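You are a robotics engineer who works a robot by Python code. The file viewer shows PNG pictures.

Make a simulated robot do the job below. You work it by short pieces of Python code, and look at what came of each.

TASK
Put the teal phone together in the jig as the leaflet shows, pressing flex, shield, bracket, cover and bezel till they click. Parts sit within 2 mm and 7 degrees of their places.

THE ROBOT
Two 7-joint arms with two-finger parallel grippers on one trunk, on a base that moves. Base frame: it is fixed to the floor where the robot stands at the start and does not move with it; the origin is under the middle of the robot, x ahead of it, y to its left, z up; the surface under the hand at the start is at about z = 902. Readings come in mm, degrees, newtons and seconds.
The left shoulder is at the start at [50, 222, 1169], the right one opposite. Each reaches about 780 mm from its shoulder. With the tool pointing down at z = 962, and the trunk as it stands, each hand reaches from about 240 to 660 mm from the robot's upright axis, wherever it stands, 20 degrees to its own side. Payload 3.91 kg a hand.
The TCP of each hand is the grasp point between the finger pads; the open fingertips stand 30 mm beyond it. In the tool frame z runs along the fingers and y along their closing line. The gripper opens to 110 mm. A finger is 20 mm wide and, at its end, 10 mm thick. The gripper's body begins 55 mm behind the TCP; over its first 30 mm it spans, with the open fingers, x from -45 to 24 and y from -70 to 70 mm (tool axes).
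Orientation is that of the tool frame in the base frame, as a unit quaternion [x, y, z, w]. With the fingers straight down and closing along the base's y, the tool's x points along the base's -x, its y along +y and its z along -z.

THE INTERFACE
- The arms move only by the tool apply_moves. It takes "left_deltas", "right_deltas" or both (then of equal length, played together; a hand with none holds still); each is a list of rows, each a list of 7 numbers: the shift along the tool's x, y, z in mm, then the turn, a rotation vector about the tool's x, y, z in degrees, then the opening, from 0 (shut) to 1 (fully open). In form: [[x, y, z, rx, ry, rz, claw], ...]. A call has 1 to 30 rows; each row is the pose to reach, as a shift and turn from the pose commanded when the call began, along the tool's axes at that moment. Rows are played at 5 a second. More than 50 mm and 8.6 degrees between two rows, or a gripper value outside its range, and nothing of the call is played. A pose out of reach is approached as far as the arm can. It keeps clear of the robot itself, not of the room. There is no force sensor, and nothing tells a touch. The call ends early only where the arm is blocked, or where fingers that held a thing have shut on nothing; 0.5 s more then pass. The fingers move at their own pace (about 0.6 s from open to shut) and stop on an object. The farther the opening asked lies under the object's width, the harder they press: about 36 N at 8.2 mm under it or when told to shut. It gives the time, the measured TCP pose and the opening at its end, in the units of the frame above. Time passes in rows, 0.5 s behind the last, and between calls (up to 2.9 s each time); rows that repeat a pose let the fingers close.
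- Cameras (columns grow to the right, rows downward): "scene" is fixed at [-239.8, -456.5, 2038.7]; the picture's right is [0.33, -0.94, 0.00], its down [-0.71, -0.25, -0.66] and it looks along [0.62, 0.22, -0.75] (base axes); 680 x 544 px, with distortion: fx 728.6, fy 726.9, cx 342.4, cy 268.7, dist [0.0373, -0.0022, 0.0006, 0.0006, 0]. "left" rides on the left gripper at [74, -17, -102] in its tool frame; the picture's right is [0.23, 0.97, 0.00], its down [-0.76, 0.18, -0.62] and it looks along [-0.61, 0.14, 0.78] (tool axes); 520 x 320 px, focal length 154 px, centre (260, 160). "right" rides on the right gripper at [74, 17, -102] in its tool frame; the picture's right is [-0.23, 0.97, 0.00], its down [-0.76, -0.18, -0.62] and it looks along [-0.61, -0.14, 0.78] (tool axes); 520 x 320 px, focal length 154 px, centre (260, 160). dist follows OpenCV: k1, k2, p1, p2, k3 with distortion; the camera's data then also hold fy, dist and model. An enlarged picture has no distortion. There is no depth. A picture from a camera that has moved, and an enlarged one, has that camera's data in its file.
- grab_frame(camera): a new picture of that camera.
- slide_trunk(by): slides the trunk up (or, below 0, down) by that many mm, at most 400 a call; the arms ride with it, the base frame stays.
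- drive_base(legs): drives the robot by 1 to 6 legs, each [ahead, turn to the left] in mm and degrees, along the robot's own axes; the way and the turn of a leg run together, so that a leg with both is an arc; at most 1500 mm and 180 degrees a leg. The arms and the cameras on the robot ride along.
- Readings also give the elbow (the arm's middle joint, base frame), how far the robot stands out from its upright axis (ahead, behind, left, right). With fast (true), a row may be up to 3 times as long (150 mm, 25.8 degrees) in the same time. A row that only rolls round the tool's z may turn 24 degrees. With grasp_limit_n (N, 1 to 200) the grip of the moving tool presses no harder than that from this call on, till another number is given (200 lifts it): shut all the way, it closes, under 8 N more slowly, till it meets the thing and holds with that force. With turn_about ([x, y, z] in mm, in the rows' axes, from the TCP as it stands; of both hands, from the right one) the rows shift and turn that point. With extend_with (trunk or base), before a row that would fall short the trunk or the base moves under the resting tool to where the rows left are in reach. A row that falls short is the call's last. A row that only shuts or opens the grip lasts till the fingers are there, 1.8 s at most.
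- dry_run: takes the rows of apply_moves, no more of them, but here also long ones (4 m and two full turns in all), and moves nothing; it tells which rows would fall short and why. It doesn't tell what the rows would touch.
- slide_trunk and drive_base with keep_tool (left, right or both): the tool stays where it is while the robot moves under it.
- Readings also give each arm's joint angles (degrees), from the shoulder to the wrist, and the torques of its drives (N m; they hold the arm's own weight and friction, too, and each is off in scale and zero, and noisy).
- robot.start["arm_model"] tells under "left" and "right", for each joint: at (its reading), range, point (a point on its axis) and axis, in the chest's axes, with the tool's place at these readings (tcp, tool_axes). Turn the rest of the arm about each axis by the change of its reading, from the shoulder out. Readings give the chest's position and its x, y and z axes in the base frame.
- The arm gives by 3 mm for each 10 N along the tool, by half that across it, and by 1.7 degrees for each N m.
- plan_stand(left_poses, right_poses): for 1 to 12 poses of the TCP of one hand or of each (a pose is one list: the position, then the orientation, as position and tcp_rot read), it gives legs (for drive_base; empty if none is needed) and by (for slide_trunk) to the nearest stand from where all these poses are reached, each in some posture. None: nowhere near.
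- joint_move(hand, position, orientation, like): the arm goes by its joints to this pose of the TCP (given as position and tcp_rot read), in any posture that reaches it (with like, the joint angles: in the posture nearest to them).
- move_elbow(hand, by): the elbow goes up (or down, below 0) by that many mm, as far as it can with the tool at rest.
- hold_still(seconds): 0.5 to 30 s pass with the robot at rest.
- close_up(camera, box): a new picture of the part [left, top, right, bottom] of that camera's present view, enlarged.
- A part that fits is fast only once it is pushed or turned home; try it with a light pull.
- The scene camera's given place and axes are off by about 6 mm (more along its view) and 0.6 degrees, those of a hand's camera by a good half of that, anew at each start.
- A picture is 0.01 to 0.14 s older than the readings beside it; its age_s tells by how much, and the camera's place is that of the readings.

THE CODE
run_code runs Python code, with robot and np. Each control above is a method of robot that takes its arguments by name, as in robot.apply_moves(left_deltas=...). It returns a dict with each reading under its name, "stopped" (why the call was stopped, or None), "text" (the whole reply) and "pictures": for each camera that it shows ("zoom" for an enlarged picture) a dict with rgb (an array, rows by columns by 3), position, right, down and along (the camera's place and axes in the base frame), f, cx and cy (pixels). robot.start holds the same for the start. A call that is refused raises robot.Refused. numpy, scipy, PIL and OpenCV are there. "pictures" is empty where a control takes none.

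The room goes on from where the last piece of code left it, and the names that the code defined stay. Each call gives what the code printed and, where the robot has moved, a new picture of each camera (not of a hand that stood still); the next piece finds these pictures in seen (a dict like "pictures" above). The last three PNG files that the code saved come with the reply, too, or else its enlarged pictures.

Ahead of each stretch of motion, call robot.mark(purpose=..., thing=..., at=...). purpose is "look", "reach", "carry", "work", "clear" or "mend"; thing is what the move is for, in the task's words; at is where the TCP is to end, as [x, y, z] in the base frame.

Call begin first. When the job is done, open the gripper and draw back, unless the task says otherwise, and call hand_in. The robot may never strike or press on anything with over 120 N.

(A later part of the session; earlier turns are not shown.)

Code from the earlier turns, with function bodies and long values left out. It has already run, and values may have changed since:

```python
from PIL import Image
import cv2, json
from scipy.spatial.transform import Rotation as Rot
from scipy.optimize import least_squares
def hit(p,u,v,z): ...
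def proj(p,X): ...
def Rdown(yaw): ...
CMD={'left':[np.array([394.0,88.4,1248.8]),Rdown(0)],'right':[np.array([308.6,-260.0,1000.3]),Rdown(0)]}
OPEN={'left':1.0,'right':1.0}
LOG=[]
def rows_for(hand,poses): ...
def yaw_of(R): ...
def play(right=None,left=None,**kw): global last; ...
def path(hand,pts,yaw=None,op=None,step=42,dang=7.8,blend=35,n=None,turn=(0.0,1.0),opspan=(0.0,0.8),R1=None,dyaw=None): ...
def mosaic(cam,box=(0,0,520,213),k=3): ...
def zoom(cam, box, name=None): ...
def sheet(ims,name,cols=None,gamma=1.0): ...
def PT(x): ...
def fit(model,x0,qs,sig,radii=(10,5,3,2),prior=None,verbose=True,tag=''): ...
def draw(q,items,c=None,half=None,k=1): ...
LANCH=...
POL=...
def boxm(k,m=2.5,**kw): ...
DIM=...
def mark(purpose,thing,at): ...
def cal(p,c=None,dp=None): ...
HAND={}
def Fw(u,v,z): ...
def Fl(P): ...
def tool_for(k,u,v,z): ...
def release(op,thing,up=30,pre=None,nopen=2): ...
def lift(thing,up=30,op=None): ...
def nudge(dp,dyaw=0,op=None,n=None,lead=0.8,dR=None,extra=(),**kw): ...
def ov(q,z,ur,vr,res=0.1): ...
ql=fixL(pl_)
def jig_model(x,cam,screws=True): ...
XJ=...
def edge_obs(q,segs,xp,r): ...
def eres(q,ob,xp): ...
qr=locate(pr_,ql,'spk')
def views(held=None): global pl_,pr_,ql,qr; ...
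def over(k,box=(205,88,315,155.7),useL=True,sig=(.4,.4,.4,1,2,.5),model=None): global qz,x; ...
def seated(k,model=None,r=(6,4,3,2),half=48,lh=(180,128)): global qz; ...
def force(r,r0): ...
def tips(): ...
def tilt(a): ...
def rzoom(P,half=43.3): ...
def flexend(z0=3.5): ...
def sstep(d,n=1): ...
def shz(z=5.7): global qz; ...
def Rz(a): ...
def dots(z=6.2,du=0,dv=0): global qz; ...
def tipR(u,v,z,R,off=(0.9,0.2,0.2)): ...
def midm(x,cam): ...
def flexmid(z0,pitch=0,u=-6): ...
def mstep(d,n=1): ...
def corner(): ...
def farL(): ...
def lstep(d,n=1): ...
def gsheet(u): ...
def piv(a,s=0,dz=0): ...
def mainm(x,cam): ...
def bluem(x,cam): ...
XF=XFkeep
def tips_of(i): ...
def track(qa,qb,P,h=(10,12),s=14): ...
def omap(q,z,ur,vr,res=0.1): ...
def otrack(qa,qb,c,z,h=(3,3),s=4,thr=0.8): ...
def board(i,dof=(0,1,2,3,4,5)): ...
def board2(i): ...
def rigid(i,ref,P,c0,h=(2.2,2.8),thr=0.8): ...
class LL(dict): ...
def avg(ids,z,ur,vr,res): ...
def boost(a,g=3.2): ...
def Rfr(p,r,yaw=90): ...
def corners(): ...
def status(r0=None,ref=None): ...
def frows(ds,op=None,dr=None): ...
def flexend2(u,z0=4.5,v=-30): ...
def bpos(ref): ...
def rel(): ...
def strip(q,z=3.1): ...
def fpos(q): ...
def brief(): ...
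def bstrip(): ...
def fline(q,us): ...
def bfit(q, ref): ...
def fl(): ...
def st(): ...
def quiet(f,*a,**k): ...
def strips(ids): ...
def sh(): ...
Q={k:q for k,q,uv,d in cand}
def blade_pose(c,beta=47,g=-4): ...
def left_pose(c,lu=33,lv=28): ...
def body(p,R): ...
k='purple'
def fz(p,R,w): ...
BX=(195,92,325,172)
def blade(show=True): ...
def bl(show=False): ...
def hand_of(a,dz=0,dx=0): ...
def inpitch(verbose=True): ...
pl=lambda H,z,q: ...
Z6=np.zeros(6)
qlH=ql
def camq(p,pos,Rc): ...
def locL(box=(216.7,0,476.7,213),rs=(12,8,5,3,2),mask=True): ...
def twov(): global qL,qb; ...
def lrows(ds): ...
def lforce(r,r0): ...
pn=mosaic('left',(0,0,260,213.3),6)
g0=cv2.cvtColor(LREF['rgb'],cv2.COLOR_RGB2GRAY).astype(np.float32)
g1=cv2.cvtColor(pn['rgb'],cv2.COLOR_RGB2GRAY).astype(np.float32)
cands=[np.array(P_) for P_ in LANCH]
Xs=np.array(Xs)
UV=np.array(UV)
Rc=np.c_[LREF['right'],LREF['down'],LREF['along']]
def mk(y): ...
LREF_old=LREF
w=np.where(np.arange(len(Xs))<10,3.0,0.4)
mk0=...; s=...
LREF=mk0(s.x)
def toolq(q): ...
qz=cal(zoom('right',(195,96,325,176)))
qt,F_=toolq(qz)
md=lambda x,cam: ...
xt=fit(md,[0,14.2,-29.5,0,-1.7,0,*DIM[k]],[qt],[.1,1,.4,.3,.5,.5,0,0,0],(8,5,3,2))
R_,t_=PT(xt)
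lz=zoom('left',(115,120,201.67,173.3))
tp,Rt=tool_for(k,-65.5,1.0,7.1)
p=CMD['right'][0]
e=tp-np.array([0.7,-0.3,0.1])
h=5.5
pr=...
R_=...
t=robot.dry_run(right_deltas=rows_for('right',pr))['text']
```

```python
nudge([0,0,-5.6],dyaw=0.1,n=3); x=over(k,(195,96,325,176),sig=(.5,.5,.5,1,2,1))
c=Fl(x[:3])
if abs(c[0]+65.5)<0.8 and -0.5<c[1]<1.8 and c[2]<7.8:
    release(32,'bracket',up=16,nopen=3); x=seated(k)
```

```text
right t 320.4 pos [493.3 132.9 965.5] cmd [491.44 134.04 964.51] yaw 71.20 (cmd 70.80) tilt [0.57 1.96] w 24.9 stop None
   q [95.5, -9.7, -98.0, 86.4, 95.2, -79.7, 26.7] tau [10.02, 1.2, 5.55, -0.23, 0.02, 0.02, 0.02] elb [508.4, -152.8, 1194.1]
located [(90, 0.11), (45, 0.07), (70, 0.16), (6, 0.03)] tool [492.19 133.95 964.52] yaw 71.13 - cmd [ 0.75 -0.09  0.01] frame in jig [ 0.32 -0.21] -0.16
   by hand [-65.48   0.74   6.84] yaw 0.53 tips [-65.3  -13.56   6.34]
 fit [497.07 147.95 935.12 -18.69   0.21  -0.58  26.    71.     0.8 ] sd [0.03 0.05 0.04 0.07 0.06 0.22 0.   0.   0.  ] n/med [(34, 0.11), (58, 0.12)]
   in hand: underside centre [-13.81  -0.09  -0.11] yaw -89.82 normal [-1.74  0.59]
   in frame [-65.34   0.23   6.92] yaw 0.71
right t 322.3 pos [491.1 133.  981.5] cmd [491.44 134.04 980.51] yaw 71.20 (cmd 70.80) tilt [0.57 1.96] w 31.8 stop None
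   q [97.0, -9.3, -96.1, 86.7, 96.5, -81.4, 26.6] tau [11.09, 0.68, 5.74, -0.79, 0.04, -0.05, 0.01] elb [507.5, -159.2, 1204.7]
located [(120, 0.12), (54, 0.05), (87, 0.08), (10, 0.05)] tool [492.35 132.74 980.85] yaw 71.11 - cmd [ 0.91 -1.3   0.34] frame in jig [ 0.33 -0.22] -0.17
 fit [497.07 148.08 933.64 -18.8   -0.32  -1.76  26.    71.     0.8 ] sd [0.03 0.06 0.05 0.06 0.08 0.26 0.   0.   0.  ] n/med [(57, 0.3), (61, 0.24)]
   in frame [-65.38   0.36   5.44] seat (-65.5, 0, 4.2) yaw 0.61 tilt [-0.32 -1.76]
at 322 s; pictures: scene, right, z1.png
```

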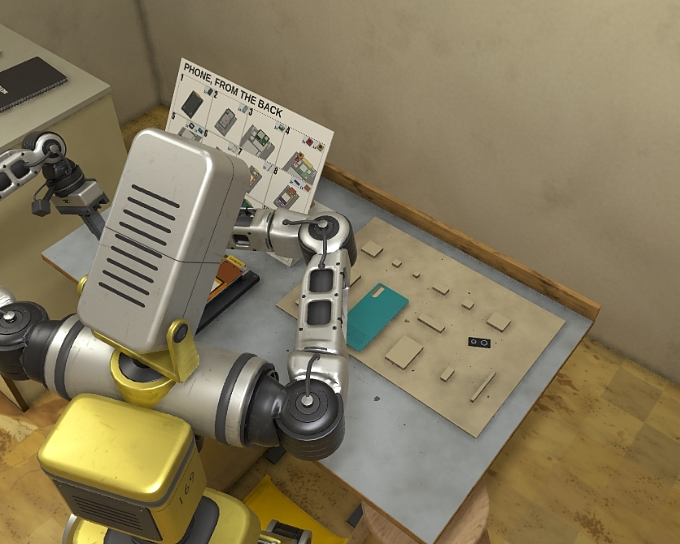

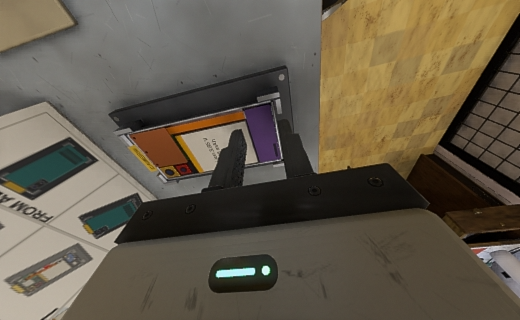

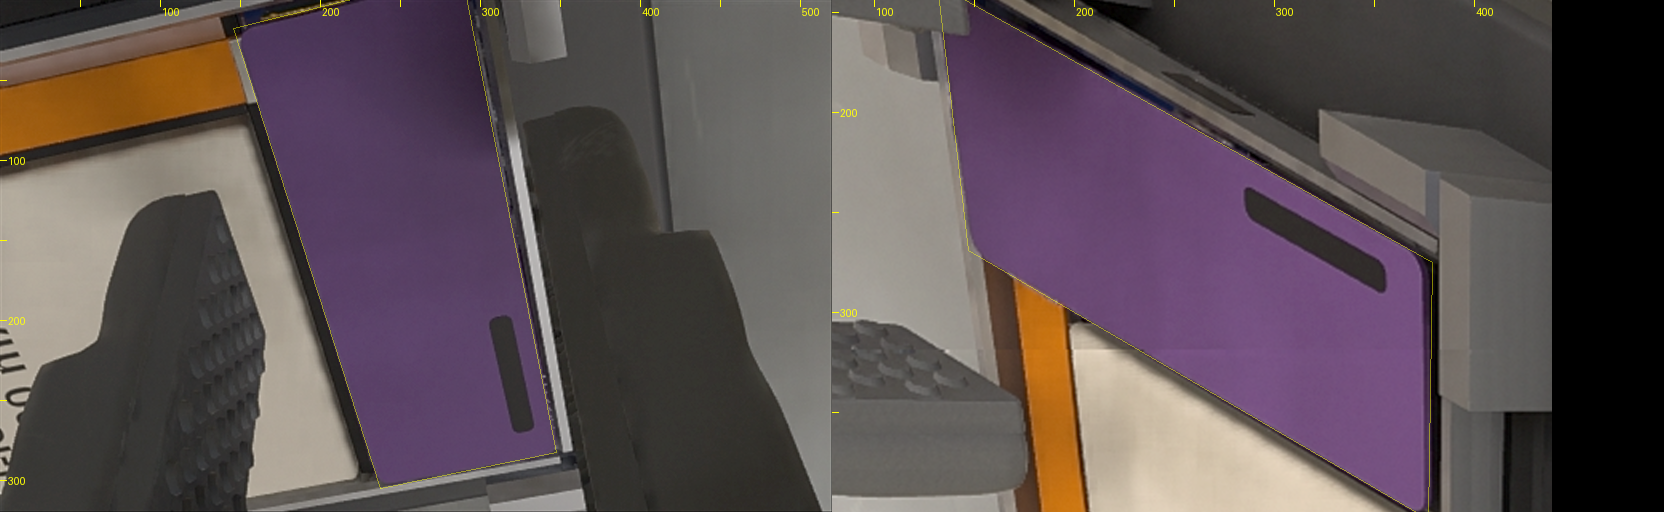

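```python
views()
print(tips(), CMD['right'][0], CMD['right'][1].as_euler('zyx',degrees=True), OPEN)
print(shz(6.2)); dots(6.2)
Image.fromarray(qr['rgb']).save('a.png'); Image.fromarray(ql['rgb']).save('b.png')
s=robot.grab_frame(camera='scene'); Image.fromarray(s['pictures']['scene']['rgb']).resize((1360,1088)).save('c.png')
```

```text
located [(120, 0.12), (53, 0.04), (87, 0.08), (10, 0.05)] tool [492.35 132.74 980.84] yaw 71.11 - cmd [ 0.91 -1.3   0.34] frame in jig [ 0.32 -0.22] -0.17
[-64.79 -14.63  22.66] [491.44 134.04 980.51] [ 109.18    0.72 -177.92] {'left': np.float64(0.036363636363636376), 'right': 0.2909090909090909}
[ 56.2  -11.12   6.48  -1.25]
dot [74.61  8.51  6.46] 0.04
dot [ 74.18 -11.5    6.5 ] 0.04
dot [ 73.75 -31.49   6.54] 0.03
at 322 s; pictures: a.png, b.png, c.png
```

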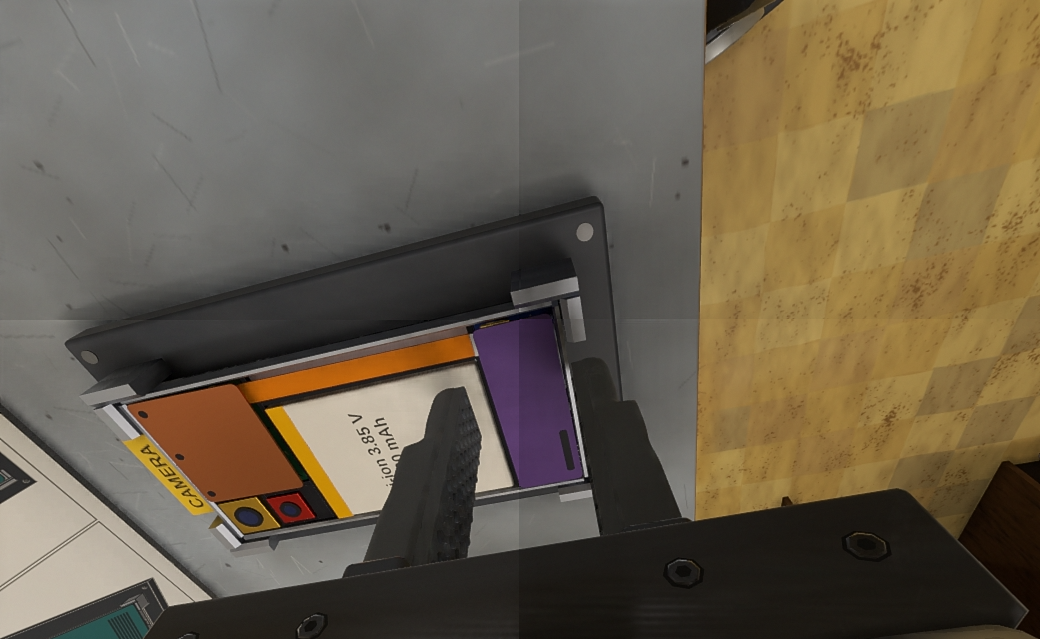

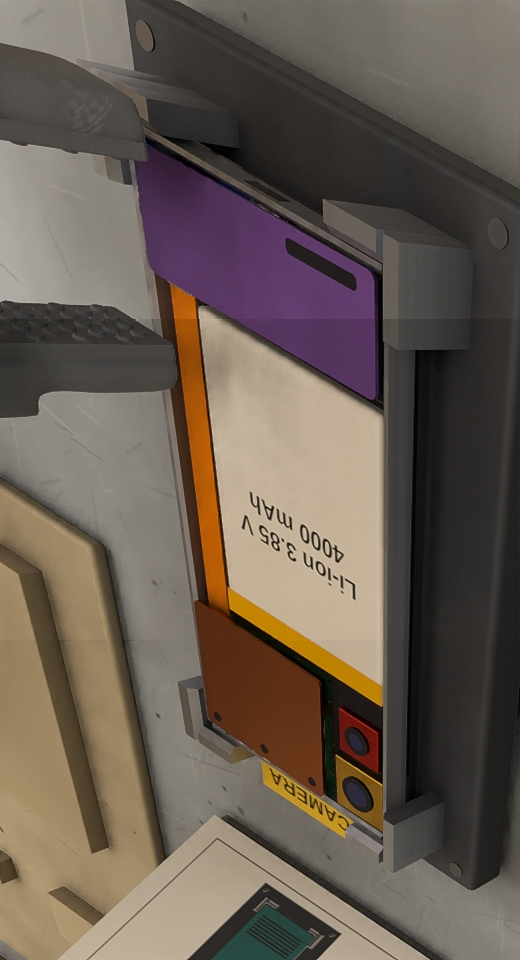

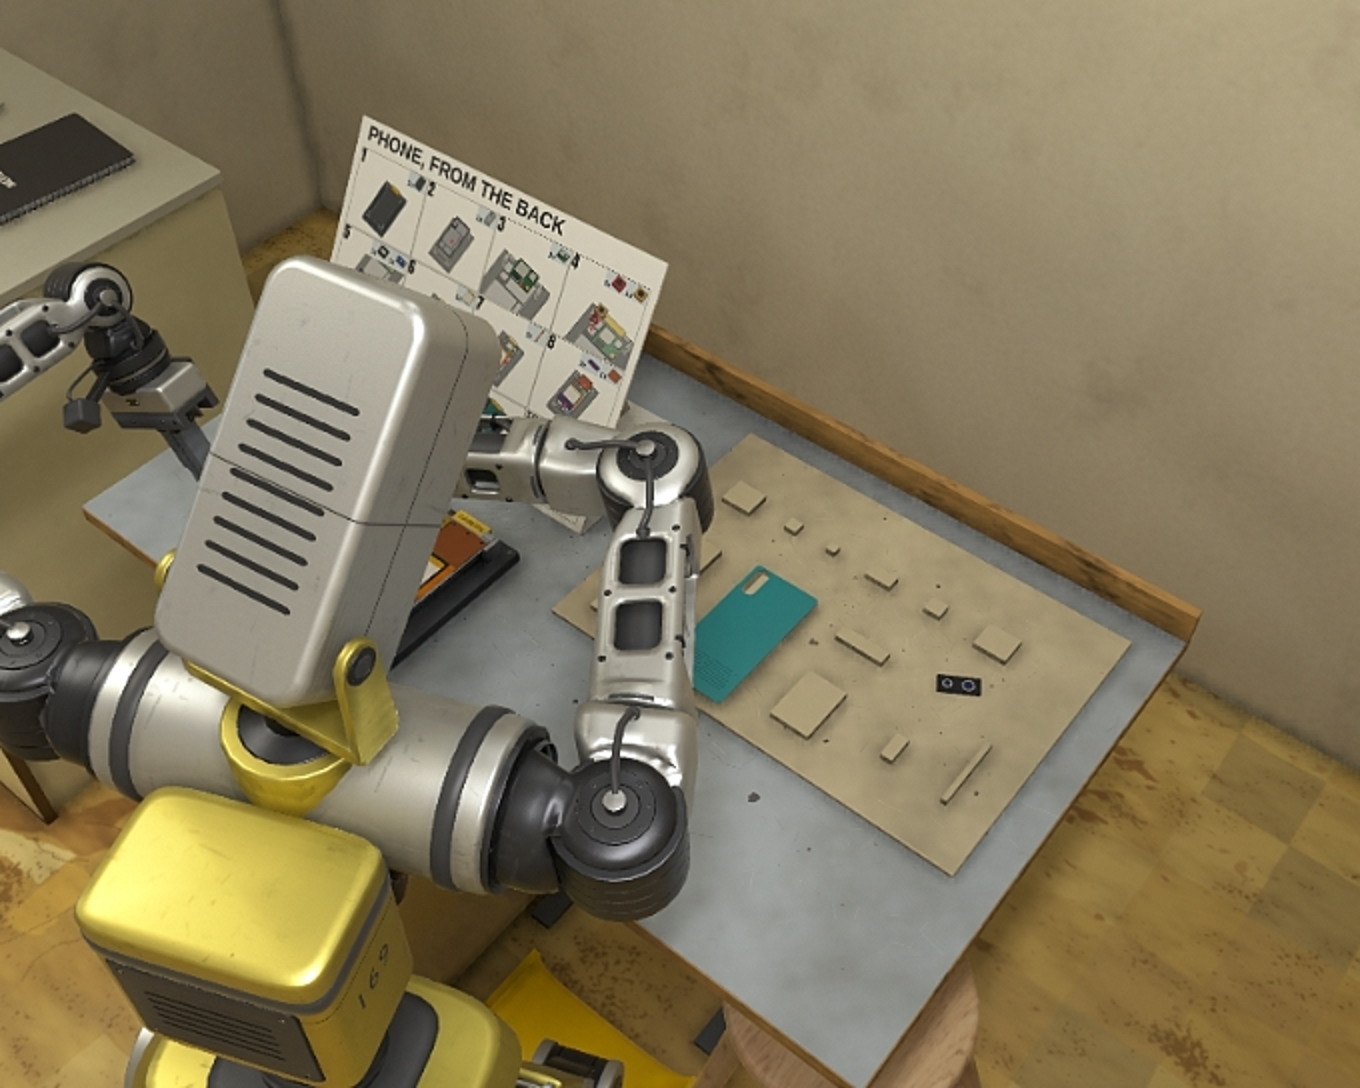

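```python
for i,(h,p,R,r) in enumerate(LOG):
    if h=='right':
        t=Fl(p+R.apply([0,0,30]))
        if abs(t[0]-56.5)<5 and abs(t[1]+11)<5 and t[2]<30:
            print(i,r.get('time'),t,round(yaw_of(R),1),r['right_gripper_width'],Fl(np.array(r['right_position'])+R.apply([0,0,30])) if 'right_position' in r else list(r.keys()))
print(len(LOG))
```

```text
10 None [ 53.09 -10.54  12.64] -19.2 48.4 [53.32 -9.65 13.3 ]
11 None [ 53.16 -10.98   5.39] -19.1 48.4 [ 53.45 -11.51   5.2 ]
12 None [ 52.66 -10.58   5.19] -19.1 48.4 [52.85 -9.81  5.6 ]
14 None [57.54 -8.07  1.48] -19.1 28.2 [57.54 -6.57  4.1 ]
116 None [ 55.43 -10.03   7.4 ] 71.0 24.5 [56.01 -9.76  7.1 ]
117 None [ 55.43 -10.03   5.8 ] 71.0 0.0 [56.2  -9.69  6.9 ]
118 None [ 55.43 -10.03   4.2 ] 71.0 0.0 [56.17 -9.91  6.4 ]
119 None [ 55.23 -10.33   5.8 ] 66.0 0.0 [ 55.95 -10.2    6.5 ]
120 None [ 55.16 -10.36   8.3 ] 70.6 54.4 [ 54.31 -10.36   8.  ]
121 None [ 55.01 -10.66   6.2 ] 70.6 50.2 [ 55.58 -10.65   6.3 ]
122 None [ 55.01 -10.66   6.2 ] 70.6 43.5 [ 55.49 -10.68   6.3 ]
123 None [ 54.51 -10.56   6.4 ] 70.6 43.5 [ 54.25 -10.48   5.5 ]
124 None [ 54.51 -10.56  14.4 ] 70.6 50.7 [54.73 -8.83 15.  ]
125 None [ 54.51 -10.56   9.9 ] 70.6 0.0 [54.64 -9.5  10.9 ]
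126 None [ 54.51 -10.56   5.6 ] 70.6 0.0 [55.33 -9.04  8.1 ]
127 None [ 54.51 -10.56   4.3 ] 70.6 0.0 [55.18 -9.52  6.3 ]
128 None [ 54.51 -10.56   3.  ] 70.6 0.0 [55.15 -9.43  6.3 ]
129 None [ 54.51 -10.56   1.7 ] 70.6 0.0 [55.15 -9.43  6.2 ]
130 None [ 54.51 -10.56   0.2 ] 70.6 0.0 [55.15 -9.43  6.1 ]
131 None [ 54.51 -10.56  -2.8 ] 70.6 0.0 [55.05 -9.46  6.  ]
132 None [ 54.51 -10.56  12.2 ] 70.6 0.0 [ 55.17 -10.69  11.5 ]
214
at 322 s; pictures: none, as the robot has not moved
```

```python
R=Rdown(XF[3]+90)
tp=tipR(56.5,-11,10.5,R,off=(0.9,0.0,0.3))
mark('reach','shield',tipR(56.5,-11,6.4,R,off=(0,0,0)))
p=CMD['right'][0]
pr=path('right',[tp+[0,0,14],tp+[0,0,2]],R1=R,op=0,blend=25,step=30,opspan=(0,0.4),turn=(0,0.8))+[(tp,R,0)]
print([Fl(a[0]+a[1].apply([0,0,30])) for a in pr])
r0=play(right=pr,grasp_limit_n=200)
views(); print(tips()); print(shz(6.2))
sheet([qr['rgb'],],'a.png')
```

```text
[array([-57.09, -13.45,  22.47]), array([-36.96, -13.1 ,  22.77]), array([ -9.01, -12.62,  23.2 ]), array([ 18.95, -12.13,  23.63]), array([ 43.17, -11.65,  23.49]), array([ 55.65, -11.3 ,  17.79]), array([ 55.65, -11.3 ,  12.2 ]), array([ 55.65, -11.3 ,  10.2 ])]
right t 324.1 pos [607.8  97.5 967.9] cmd [607.35  96.87 968.4 ] yaw 70.78 (cmd 70.59) tilt [-0.09 -0.07] w 0.0 stop None
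   q [93.8, -6.5, -97.7, 66.5, 96.7, -84.1, 4.1] tau [12.56, 1.09, 4.93, -0.13, -0.08, 0.03, 0.05] elb [513.9, -175.4, 1186.4]
located [(71, 0.17), (76, 0.13), (91, 0.17), (10, 0.05)] tool [608.47  97.54 968.41] yaw 70.73 - cmd [1.12 0.67 0.01] frame in jig [ 0.34 -0.14] -0.18
[ 56.49 -10.39  10.21]
[ 56.07 -11.33   6.39  -0.5 ]
at 324 s; pictures: scene, right, a.png
```

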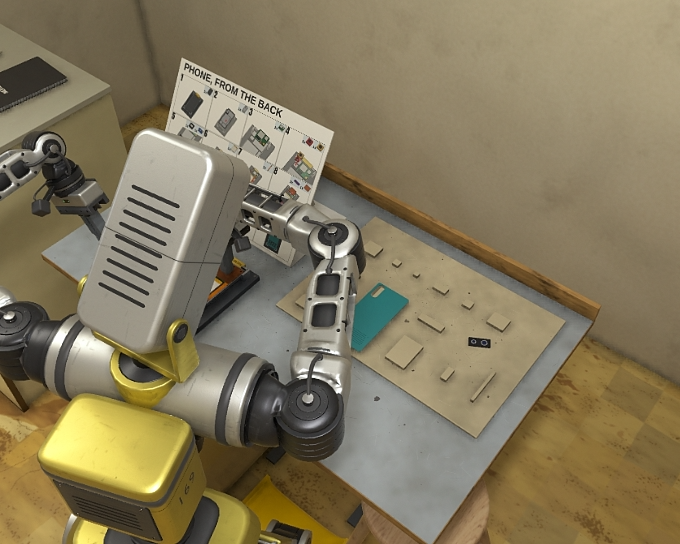

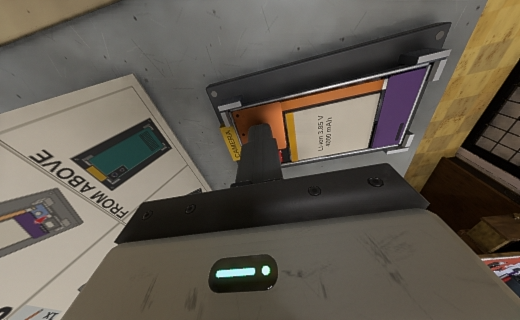

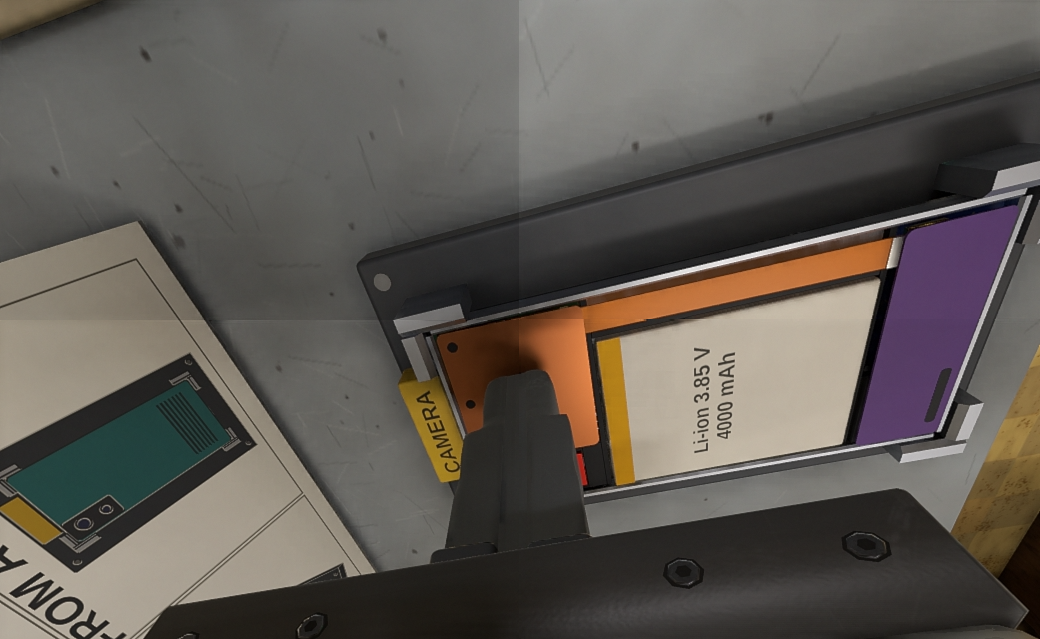

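```python
Q['leaf']=cal(zoom('right',[70,110,180,200],'leaf.png'))
Q['pre_sh']=(qr,ql)
mark('work','shield',CMD['right'][0]-[0,0,5.0])
r1=play(right=frows([(0,-0.3,-2.5),(0,-0.5,-4.5),(0.3,-0.5,-6.5),(0.7,-0.5,-9),(1.2,-0.5,-11.5)]))
print(force(r1,r0))
views(); print(tips()); print(shz(5.2))
```

```text
right t 325.3 pos [606.8  96.5 963.7] cmd [608.32  96.   956.9 ] yaw 70.78 (cmd 70.59) tilt [-0.07  0.09] w 0.0 stop None
   q [93.1, -6.2, -97.9, 66.8, 96.1, -83.6, 4.1] tau [7.87, 0.92, 1.96, -0.79, -0.54, 0.32, -0.03] elb [516.1, -176.4, 1182.0]
[  3.22   2.48 -13.06]
located [(60, 0.18), (74, 0.1), (85, 0.4), (10, 0.09)] tool [607.67  96.3  963.39] yaw 70.72 - cmd [-0.65  0.3   6.49] frame in jig [ 0.37 -0.11] -0.19
[ 56.12 -11.79   5.19]
[ 56.29 -11.13   4.96  -0.27]
at 325 s; pictures: scene, right, leaf.png
```

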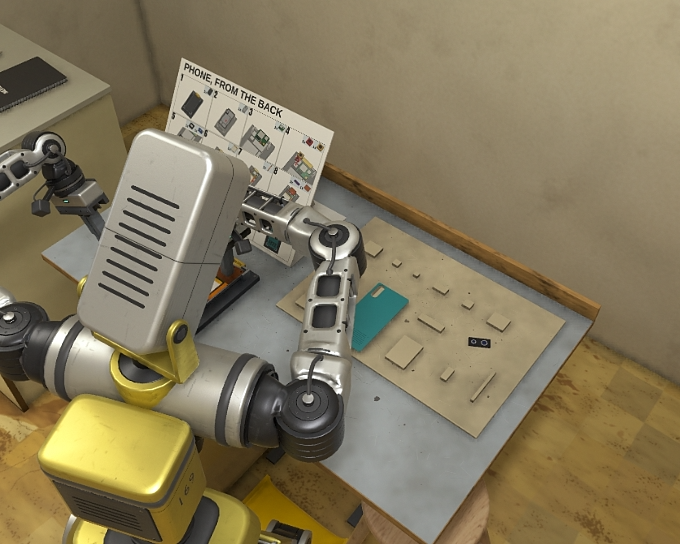

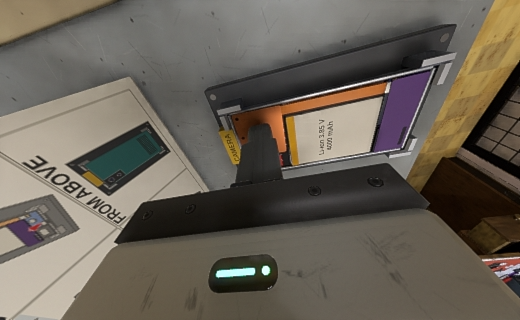

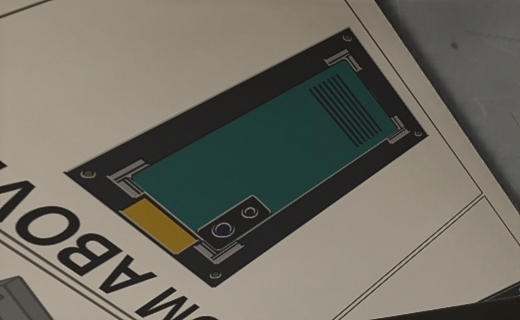

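```python
R=Rdown(XF[3]+90)
tp=tipR(-65.3,0,10.3,R,off=(0.9,0.0,0.3))
mark('reach','bracket',tipR(-65.3,0,6.2,R,off=(0,0,0)))
p=CMD['right'][0]
pr=path('right',[p+[-1,0.3,25],tp+[0,0,14],tp+[0,0,2]],R1=R,op=0,blend=13,step=30)+[(tp,R,0)]
print([Fl(a[0]+a[1].apply([0,0,30])) for a in pr])
r0=play(right=pr)
views(); print(tips()); print(shz(5.2)); dots(5.2)
sheet([qr['rgb'],],'a.png'); Image.fromarray(ql['rgb']).save('b.png')
```

```text
[array([ 56.46, -11.9 ,   7.3 ]), array([ 48.21, -11.21,  23.02]), array([21.49, -8.66, 23.78]), array([-5.29, -6.11, 23.85]), array([-32.08,  -3.55,  23.92]), array([-55.29,  -1.34,  23.93]), array([-66.15,  -0.3 ,  17.38]), array([-66.15,  -0.3 ,  12.  ]), array([-66.15,  -0.3 ,  10.  ])]
right t 327.4 pos [496.2 147.1 969.7] cmd [496.21 147.82 968.2 ] yaw 70.78 (cmd 70.57) tilt [ 0.07 -0.09] w 0.0 stop None
   q [96.3, -13.4, -97.9, 80.3, 97.6, -81.9, 24.5] tau [10.33, 0.68, 5.45, -0.7, -0.02, -0.02, -0.01] elb [503.2, -138.1, 1199.1]
located [(134, 0.12), (70, 0.06), (84, 0.14), (10, 0.07)] tool [496.67 146.53 968.53] yaw 70.71 - cmd [ 0.46 -1.29  0.33] frame in jig [ 0.35 -0.18] -0.10
[-65.21  -1.22  10.33]
[ 56.44 -10.96   5.28  -1.19]
dot [74.83  8.65  5.28] 0.01
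dot [ 74.4  -11.34   5.32] 0.03
dot [ 74.01 -31.31   5.34] 0.04
at 327 s; pictures: scene, right, a.png, b.png
```

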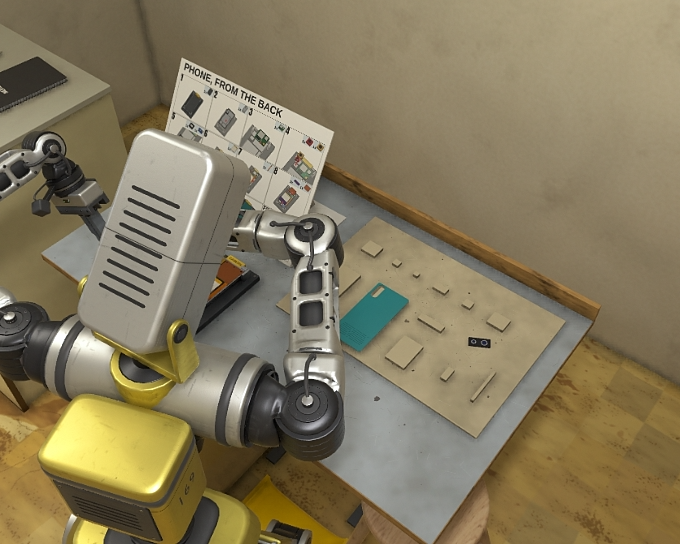

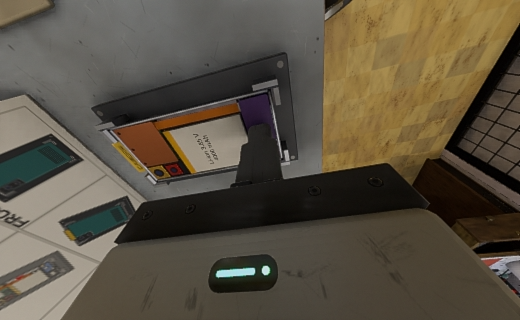

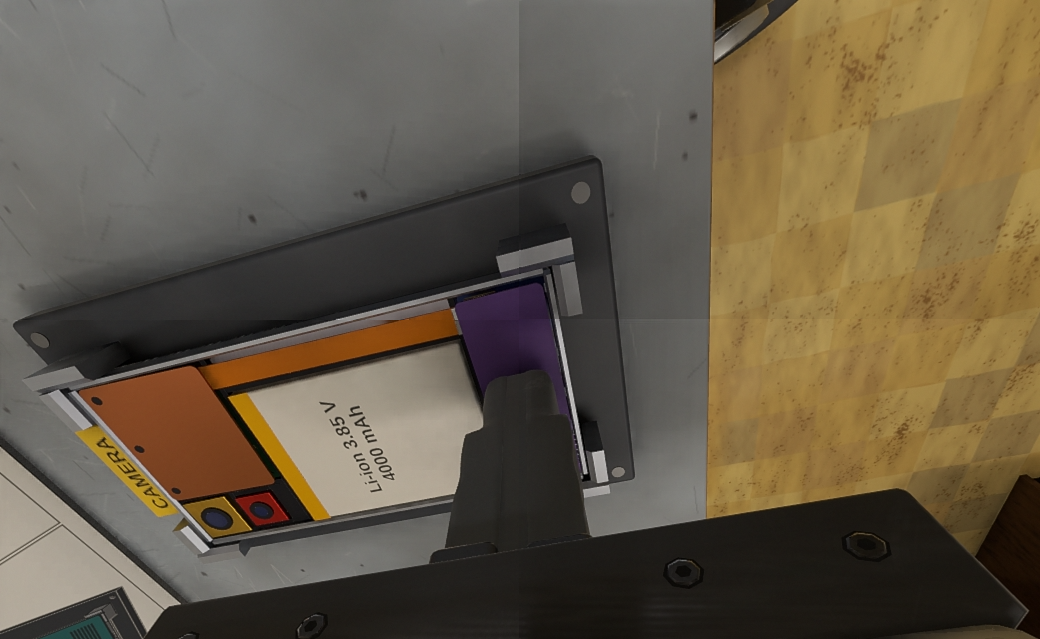

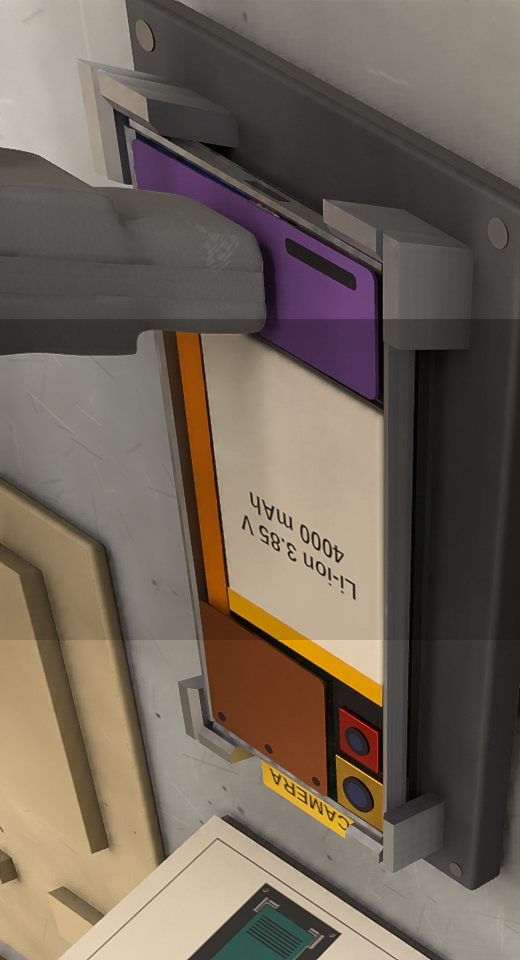

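```python
Q['pre_br']=(qr,ql)
mark('work','bracket',CMD['right'][0]-[0,0,5.2])
r1=play(right=frows([(0,0.5,-2.5),(0,0.7,-4.6),(0.3,0.7,-6.8),(0.7,0.7,-9.3),(1.2,0.7,-12)]))
print(force(r1,r0))
views(); print(tips()); print(shz(5.2))
print('slot track', otrack(Q['pre_br'][1],ql,(-72,28),6.2,h=(4,5),s=5))
sheet([qr['rgb'],],'a.png'); Image.fromarray(ql['rgb']).save('b.png')
```

```text
right t 328.6 pos [496.1 146.8 963.6] cmd [497.57 148.08 956.2 ] yaw 70.78 (cmd 70.57) tilt [ 0.07 -0.09] w 0.0 stop None
   q [95.5, -13.6, -98.3, 79.9, 97.0, -81.6, 24.3] tau [6.22, 0.55, 1.42, -0.78, -0.61, 0.66, 0.02] elb [504.7, -137.2, 1194.8]
[  2.42   2.85 -15.5 ]
located [(134, 0.13), (68, 0.05), (82, 0.26), (8, 0.05)] tool [497.05 146.81 963.35] yaw 70.68 - cmd [-0.52 -1.27  7.15] frame in jig [0.24 0.07] -0.22
[-64.82  -1.19   5.15]
[ 56.51 -10.89   5.24  -1.38]
slot track [-0.58  1.62]
at 329 s; pictures: scene, right, a.png, b.png
```

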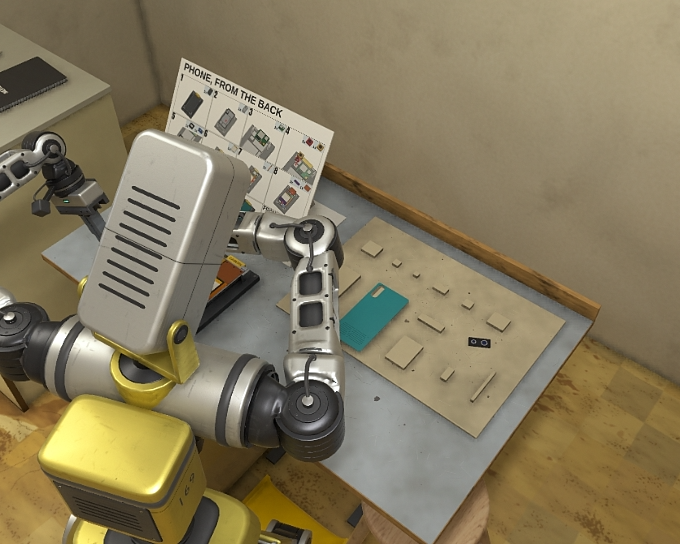

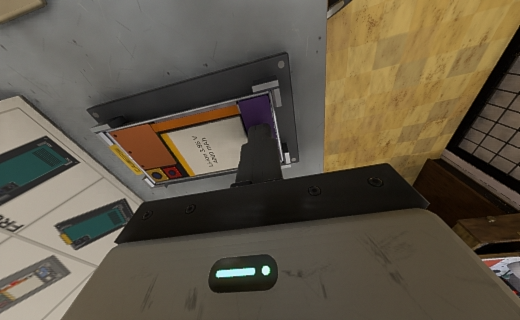

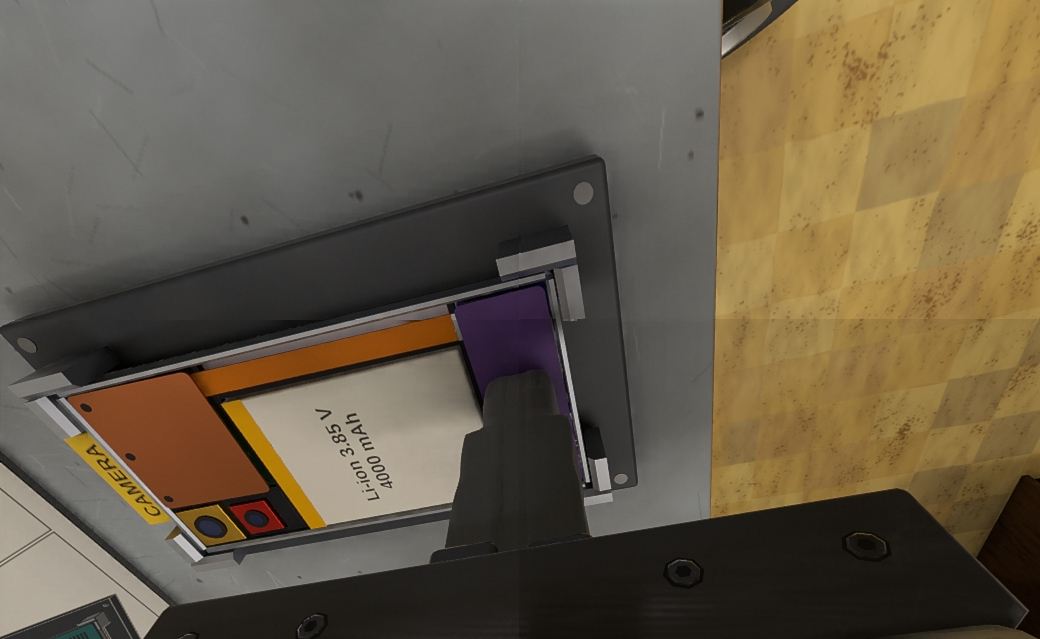

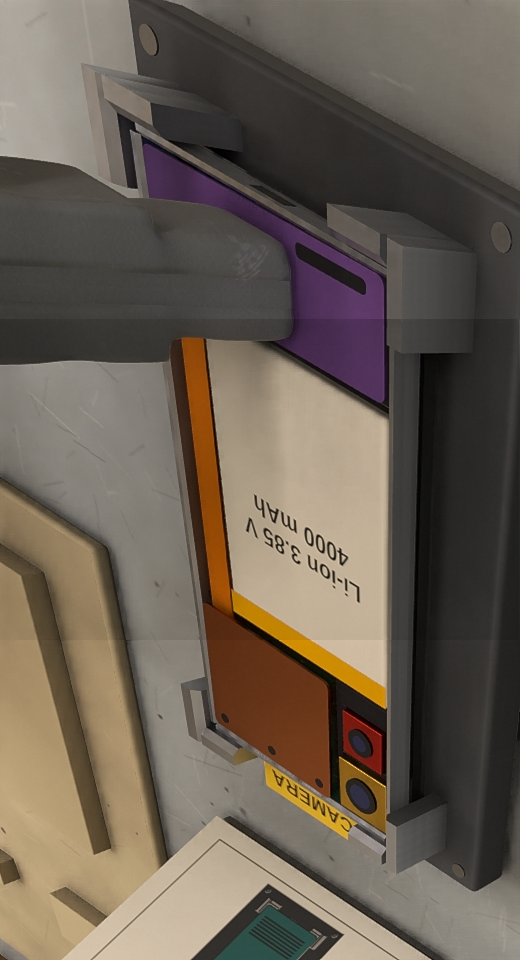

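```python
print(XF)
Q['on_br']=(qr,ql)
lift('bracket',up=38)
x=seated('purple')
print(XF, tips()); print(shz(5.2)); dots(5.2)
print('slot track', otrack(Q['pre_br'][1],ql,(-72,28),6.2,h=(4,5),s=5), 'batt', otrack(Q['pre_br'][1],ql,(5,6),4.5,h=(6,8),s=5))
sheet([qr['rgb'],],'a.png'); Image.fromarray(ql['rgb']).save('b.png')
```

```text
[558.63 126.32 928.2  -19.46   0.     0.  ]
right t 329.6 pos [497.8 147.1 995.1] cmd [497.57 148.08 994.2 ] yaw 70.78 (cmd 70.57) tilt [ 0.07 -0.09] w 0.0 stop None
   q [98.2, -13.1, -94.9, 80.0, 99.0, -84.9, 24.1] tau [11.17, 0.97, 5.71, -0.38, 0.05, -0.08, 0.06] elb [502.1, -137.3, 1207.7]
located [(126, 0.16), (79, 0.06), (90, 0.13), (16, 0.05)] tool [497.88 146.83 993.48] yaw 70.69 - cmd [ 0.31 -1.26 -0.72] frame in jig [0.26 0.08] -0.22
 fit [496.95 148.16 932.76 -18.62   0.37  -1.14  26.    71.     0.8 ] sd [0.03 0.15 0.11 0.07 0.08 0.22 0.   0.   0.  ] n/med [(25, 0.22), (70, 0.14)]
   in frame [-65.46   0.05   4.56] seat (-65.5, 0, 4.2) yaw 0.84 tilt [ 0.37 -1.14]
[558.66 126.31 928.2  -19.45   0.     0.  ] [-64.08  -0.92  35.28]
[ 56.42 -10.97   5.31  -1.11]
dot [74.8   8.64  5.31] 0.01
dot [ 74.37 -11.33   5.34] 0.01
dot [ 73.93 -31.31   5.41] 0.00
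slot track [-0.51  1.48] batt [-0.09  0.24]
at 330 s; pictures: scene, right, z1.png, a.png, b.png
```

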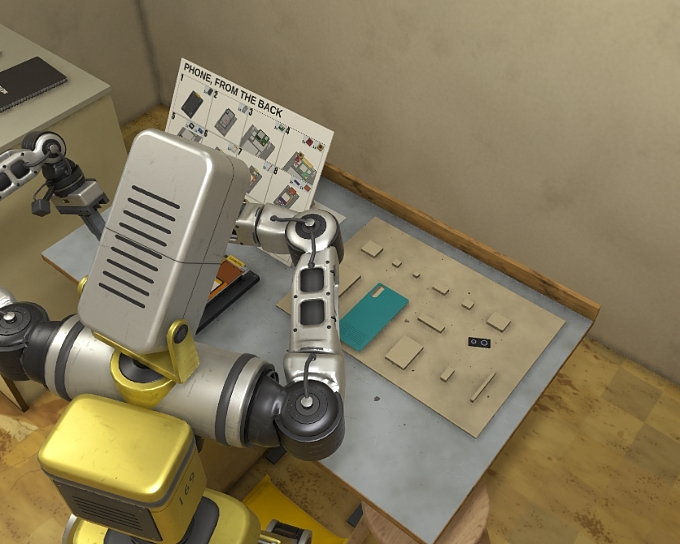

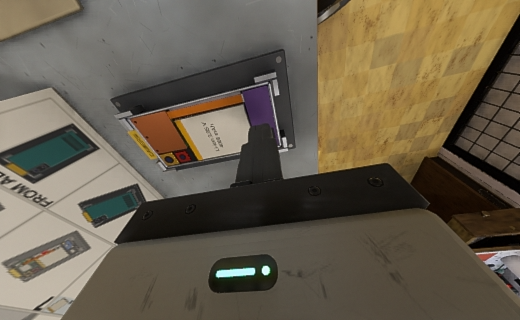

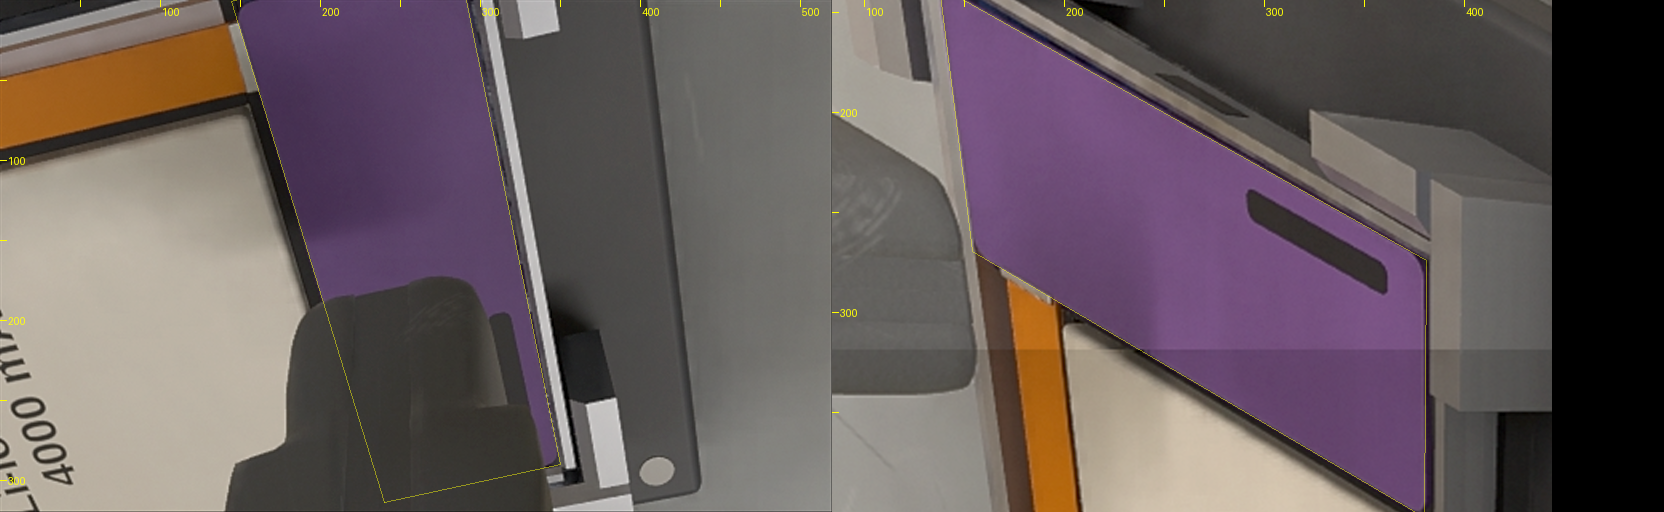

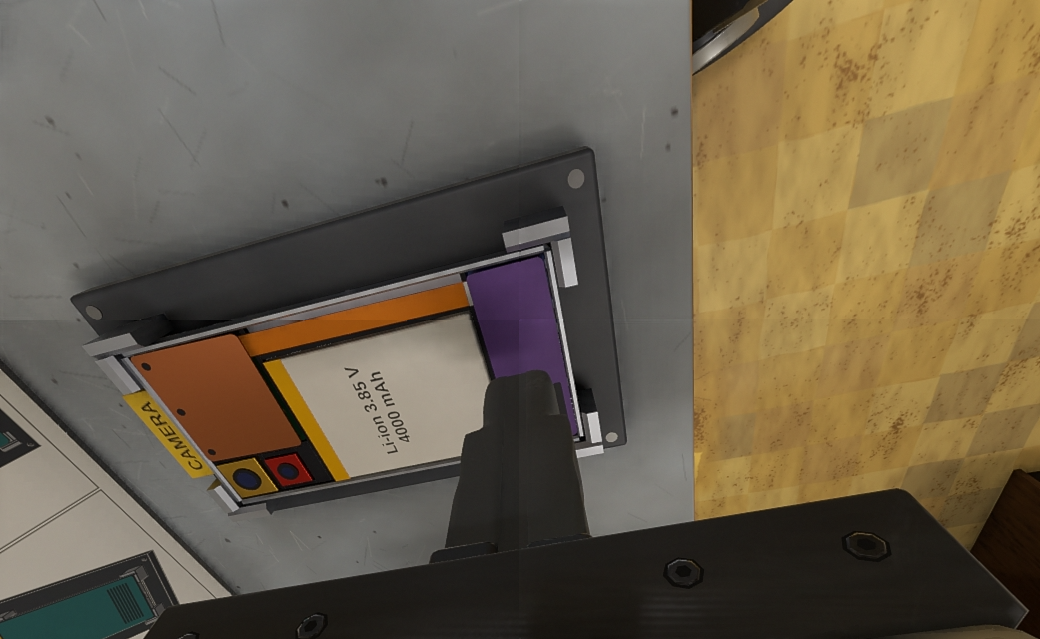

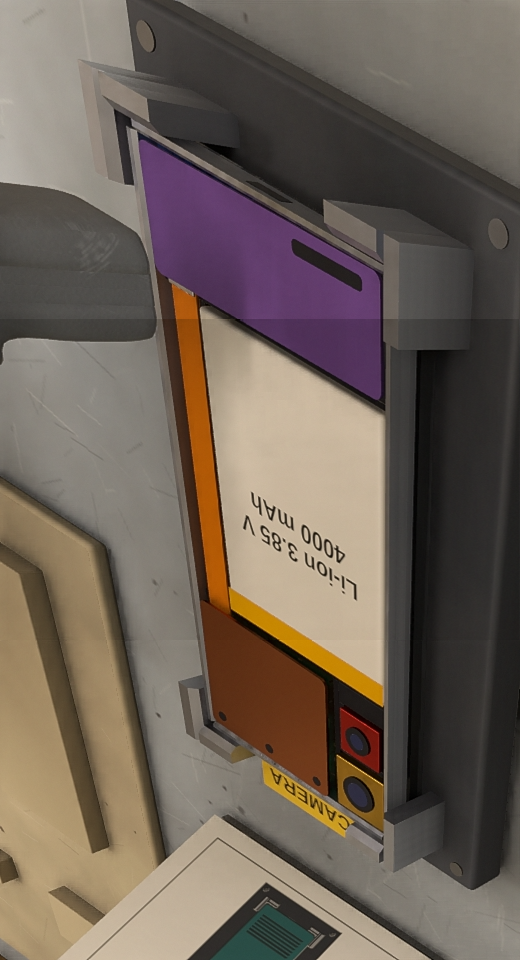

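```python
cl=Fl(ql['position']); cr=Fl(qr['position']); print(cl,cr)
for c,h in (((-72,22),(3,9)),((-53.5,34),(3,2)),((-53.5,-34),(2.5,2.5)),((-77,-34),(2,2))):
    d=otrack(Q['pre_br'][1],ql,c,6.2,h=h,s=4,thr=0.6)-np.array([-0.09,0.24]); k=(np.array(c)-cl[:2])/(cl[2]-6.2)
    print(c,d,k,'sank %.2f'%(d@k/(k@k)))
qz=rzoom(Fw(-65,-10,5),60)
for z0 in (4.2,):
    x=fit(boxm('purple',1.5,top=True),[*Fw(-65.5,0,z0),XF[3],0,0,*DIM['purple']],[qz,ql],[1,1,1.5,2,0.2,0.2,0,0,0],(6,4,3,2)); print(Fl(x[:3]),x[3]-XF[3])
Image.fromarray(qz['rgb']).resize((1040,640),Image.BICUBIC).save('a.png')
a=ov(qr,3.1,(-85,85),(-42,42),0.15); b=ov(ql,3.1,(-85,85),(-42,42),0.15); sheet([a,b],'b.png')
print(fline(ql,[-40,-20,0,20]),fpos(ql))
```

```text
[-145.35  226.1   179.78] [-80.12 -72.02 166.88]
(-72, 22) [-0.43  1.28] [ 0.42 -1.18] sank -1.08
(-53.5, 34) [-0.08  1.  ] [ 0.53 -1.11] sank -0.76
(-53.5, -34) [nan nan] [ 0.53 -1.5 ] sank nan
(-77, -34) [-0.31  0.23] [ 0.39 -1.5 ] sank -0.20
 fit [496.98 148.63 933.11 -18.59   0.44  -0.32  26.    71.     0.8 ] sd [0.03 0.04 0.04 0.07 0.06 0.15 0.   0.   0.  ] n/med [(38, 0.2), (70, 0.3)]
[-65.59   0.5    4.91] 0.8612125207092198
[[-40.   -29.35]
 [-20.   -29.5 ]
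 [  0.   -29.65]
 [ 20.   -29.75]] -6.299999999999997
at 330 s; pictures: a.png, b.png
```

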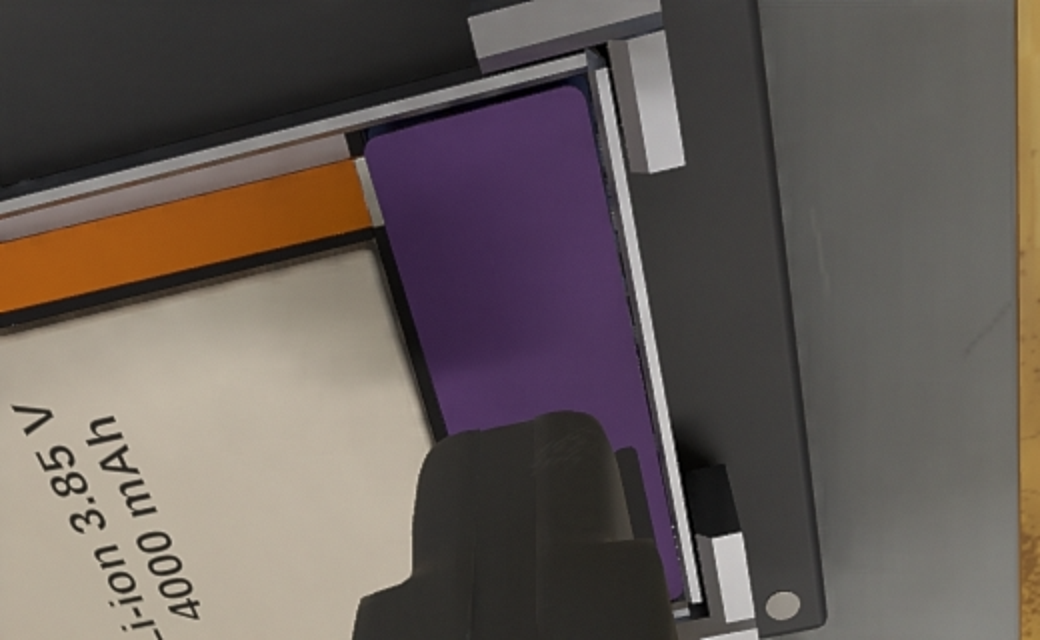

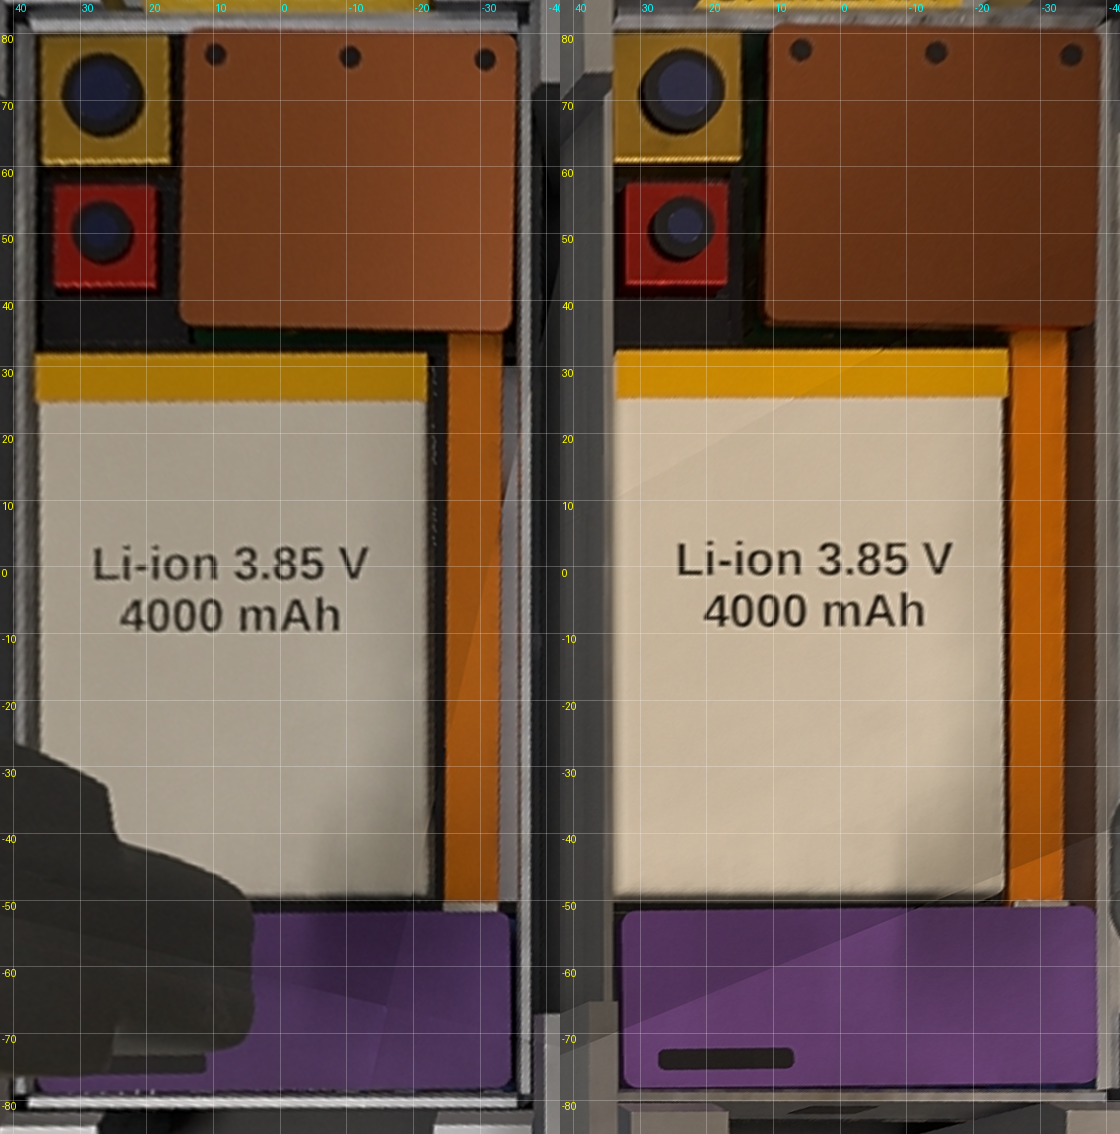

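```python
ims=[]
for (qa,qb) in (Q['pre_br'],Q['on_br'],(qr,ql)):
    ims+=[ov(qa,5.0,(-83,-47),(-42,42),0.11),ov(qb,5.0,(-83,-47),(-42,42),0.11)]
sheet(ims,'b.png',cols=2,gamma=0.7)
```

```text
at 330 s; pictures: b.png
```

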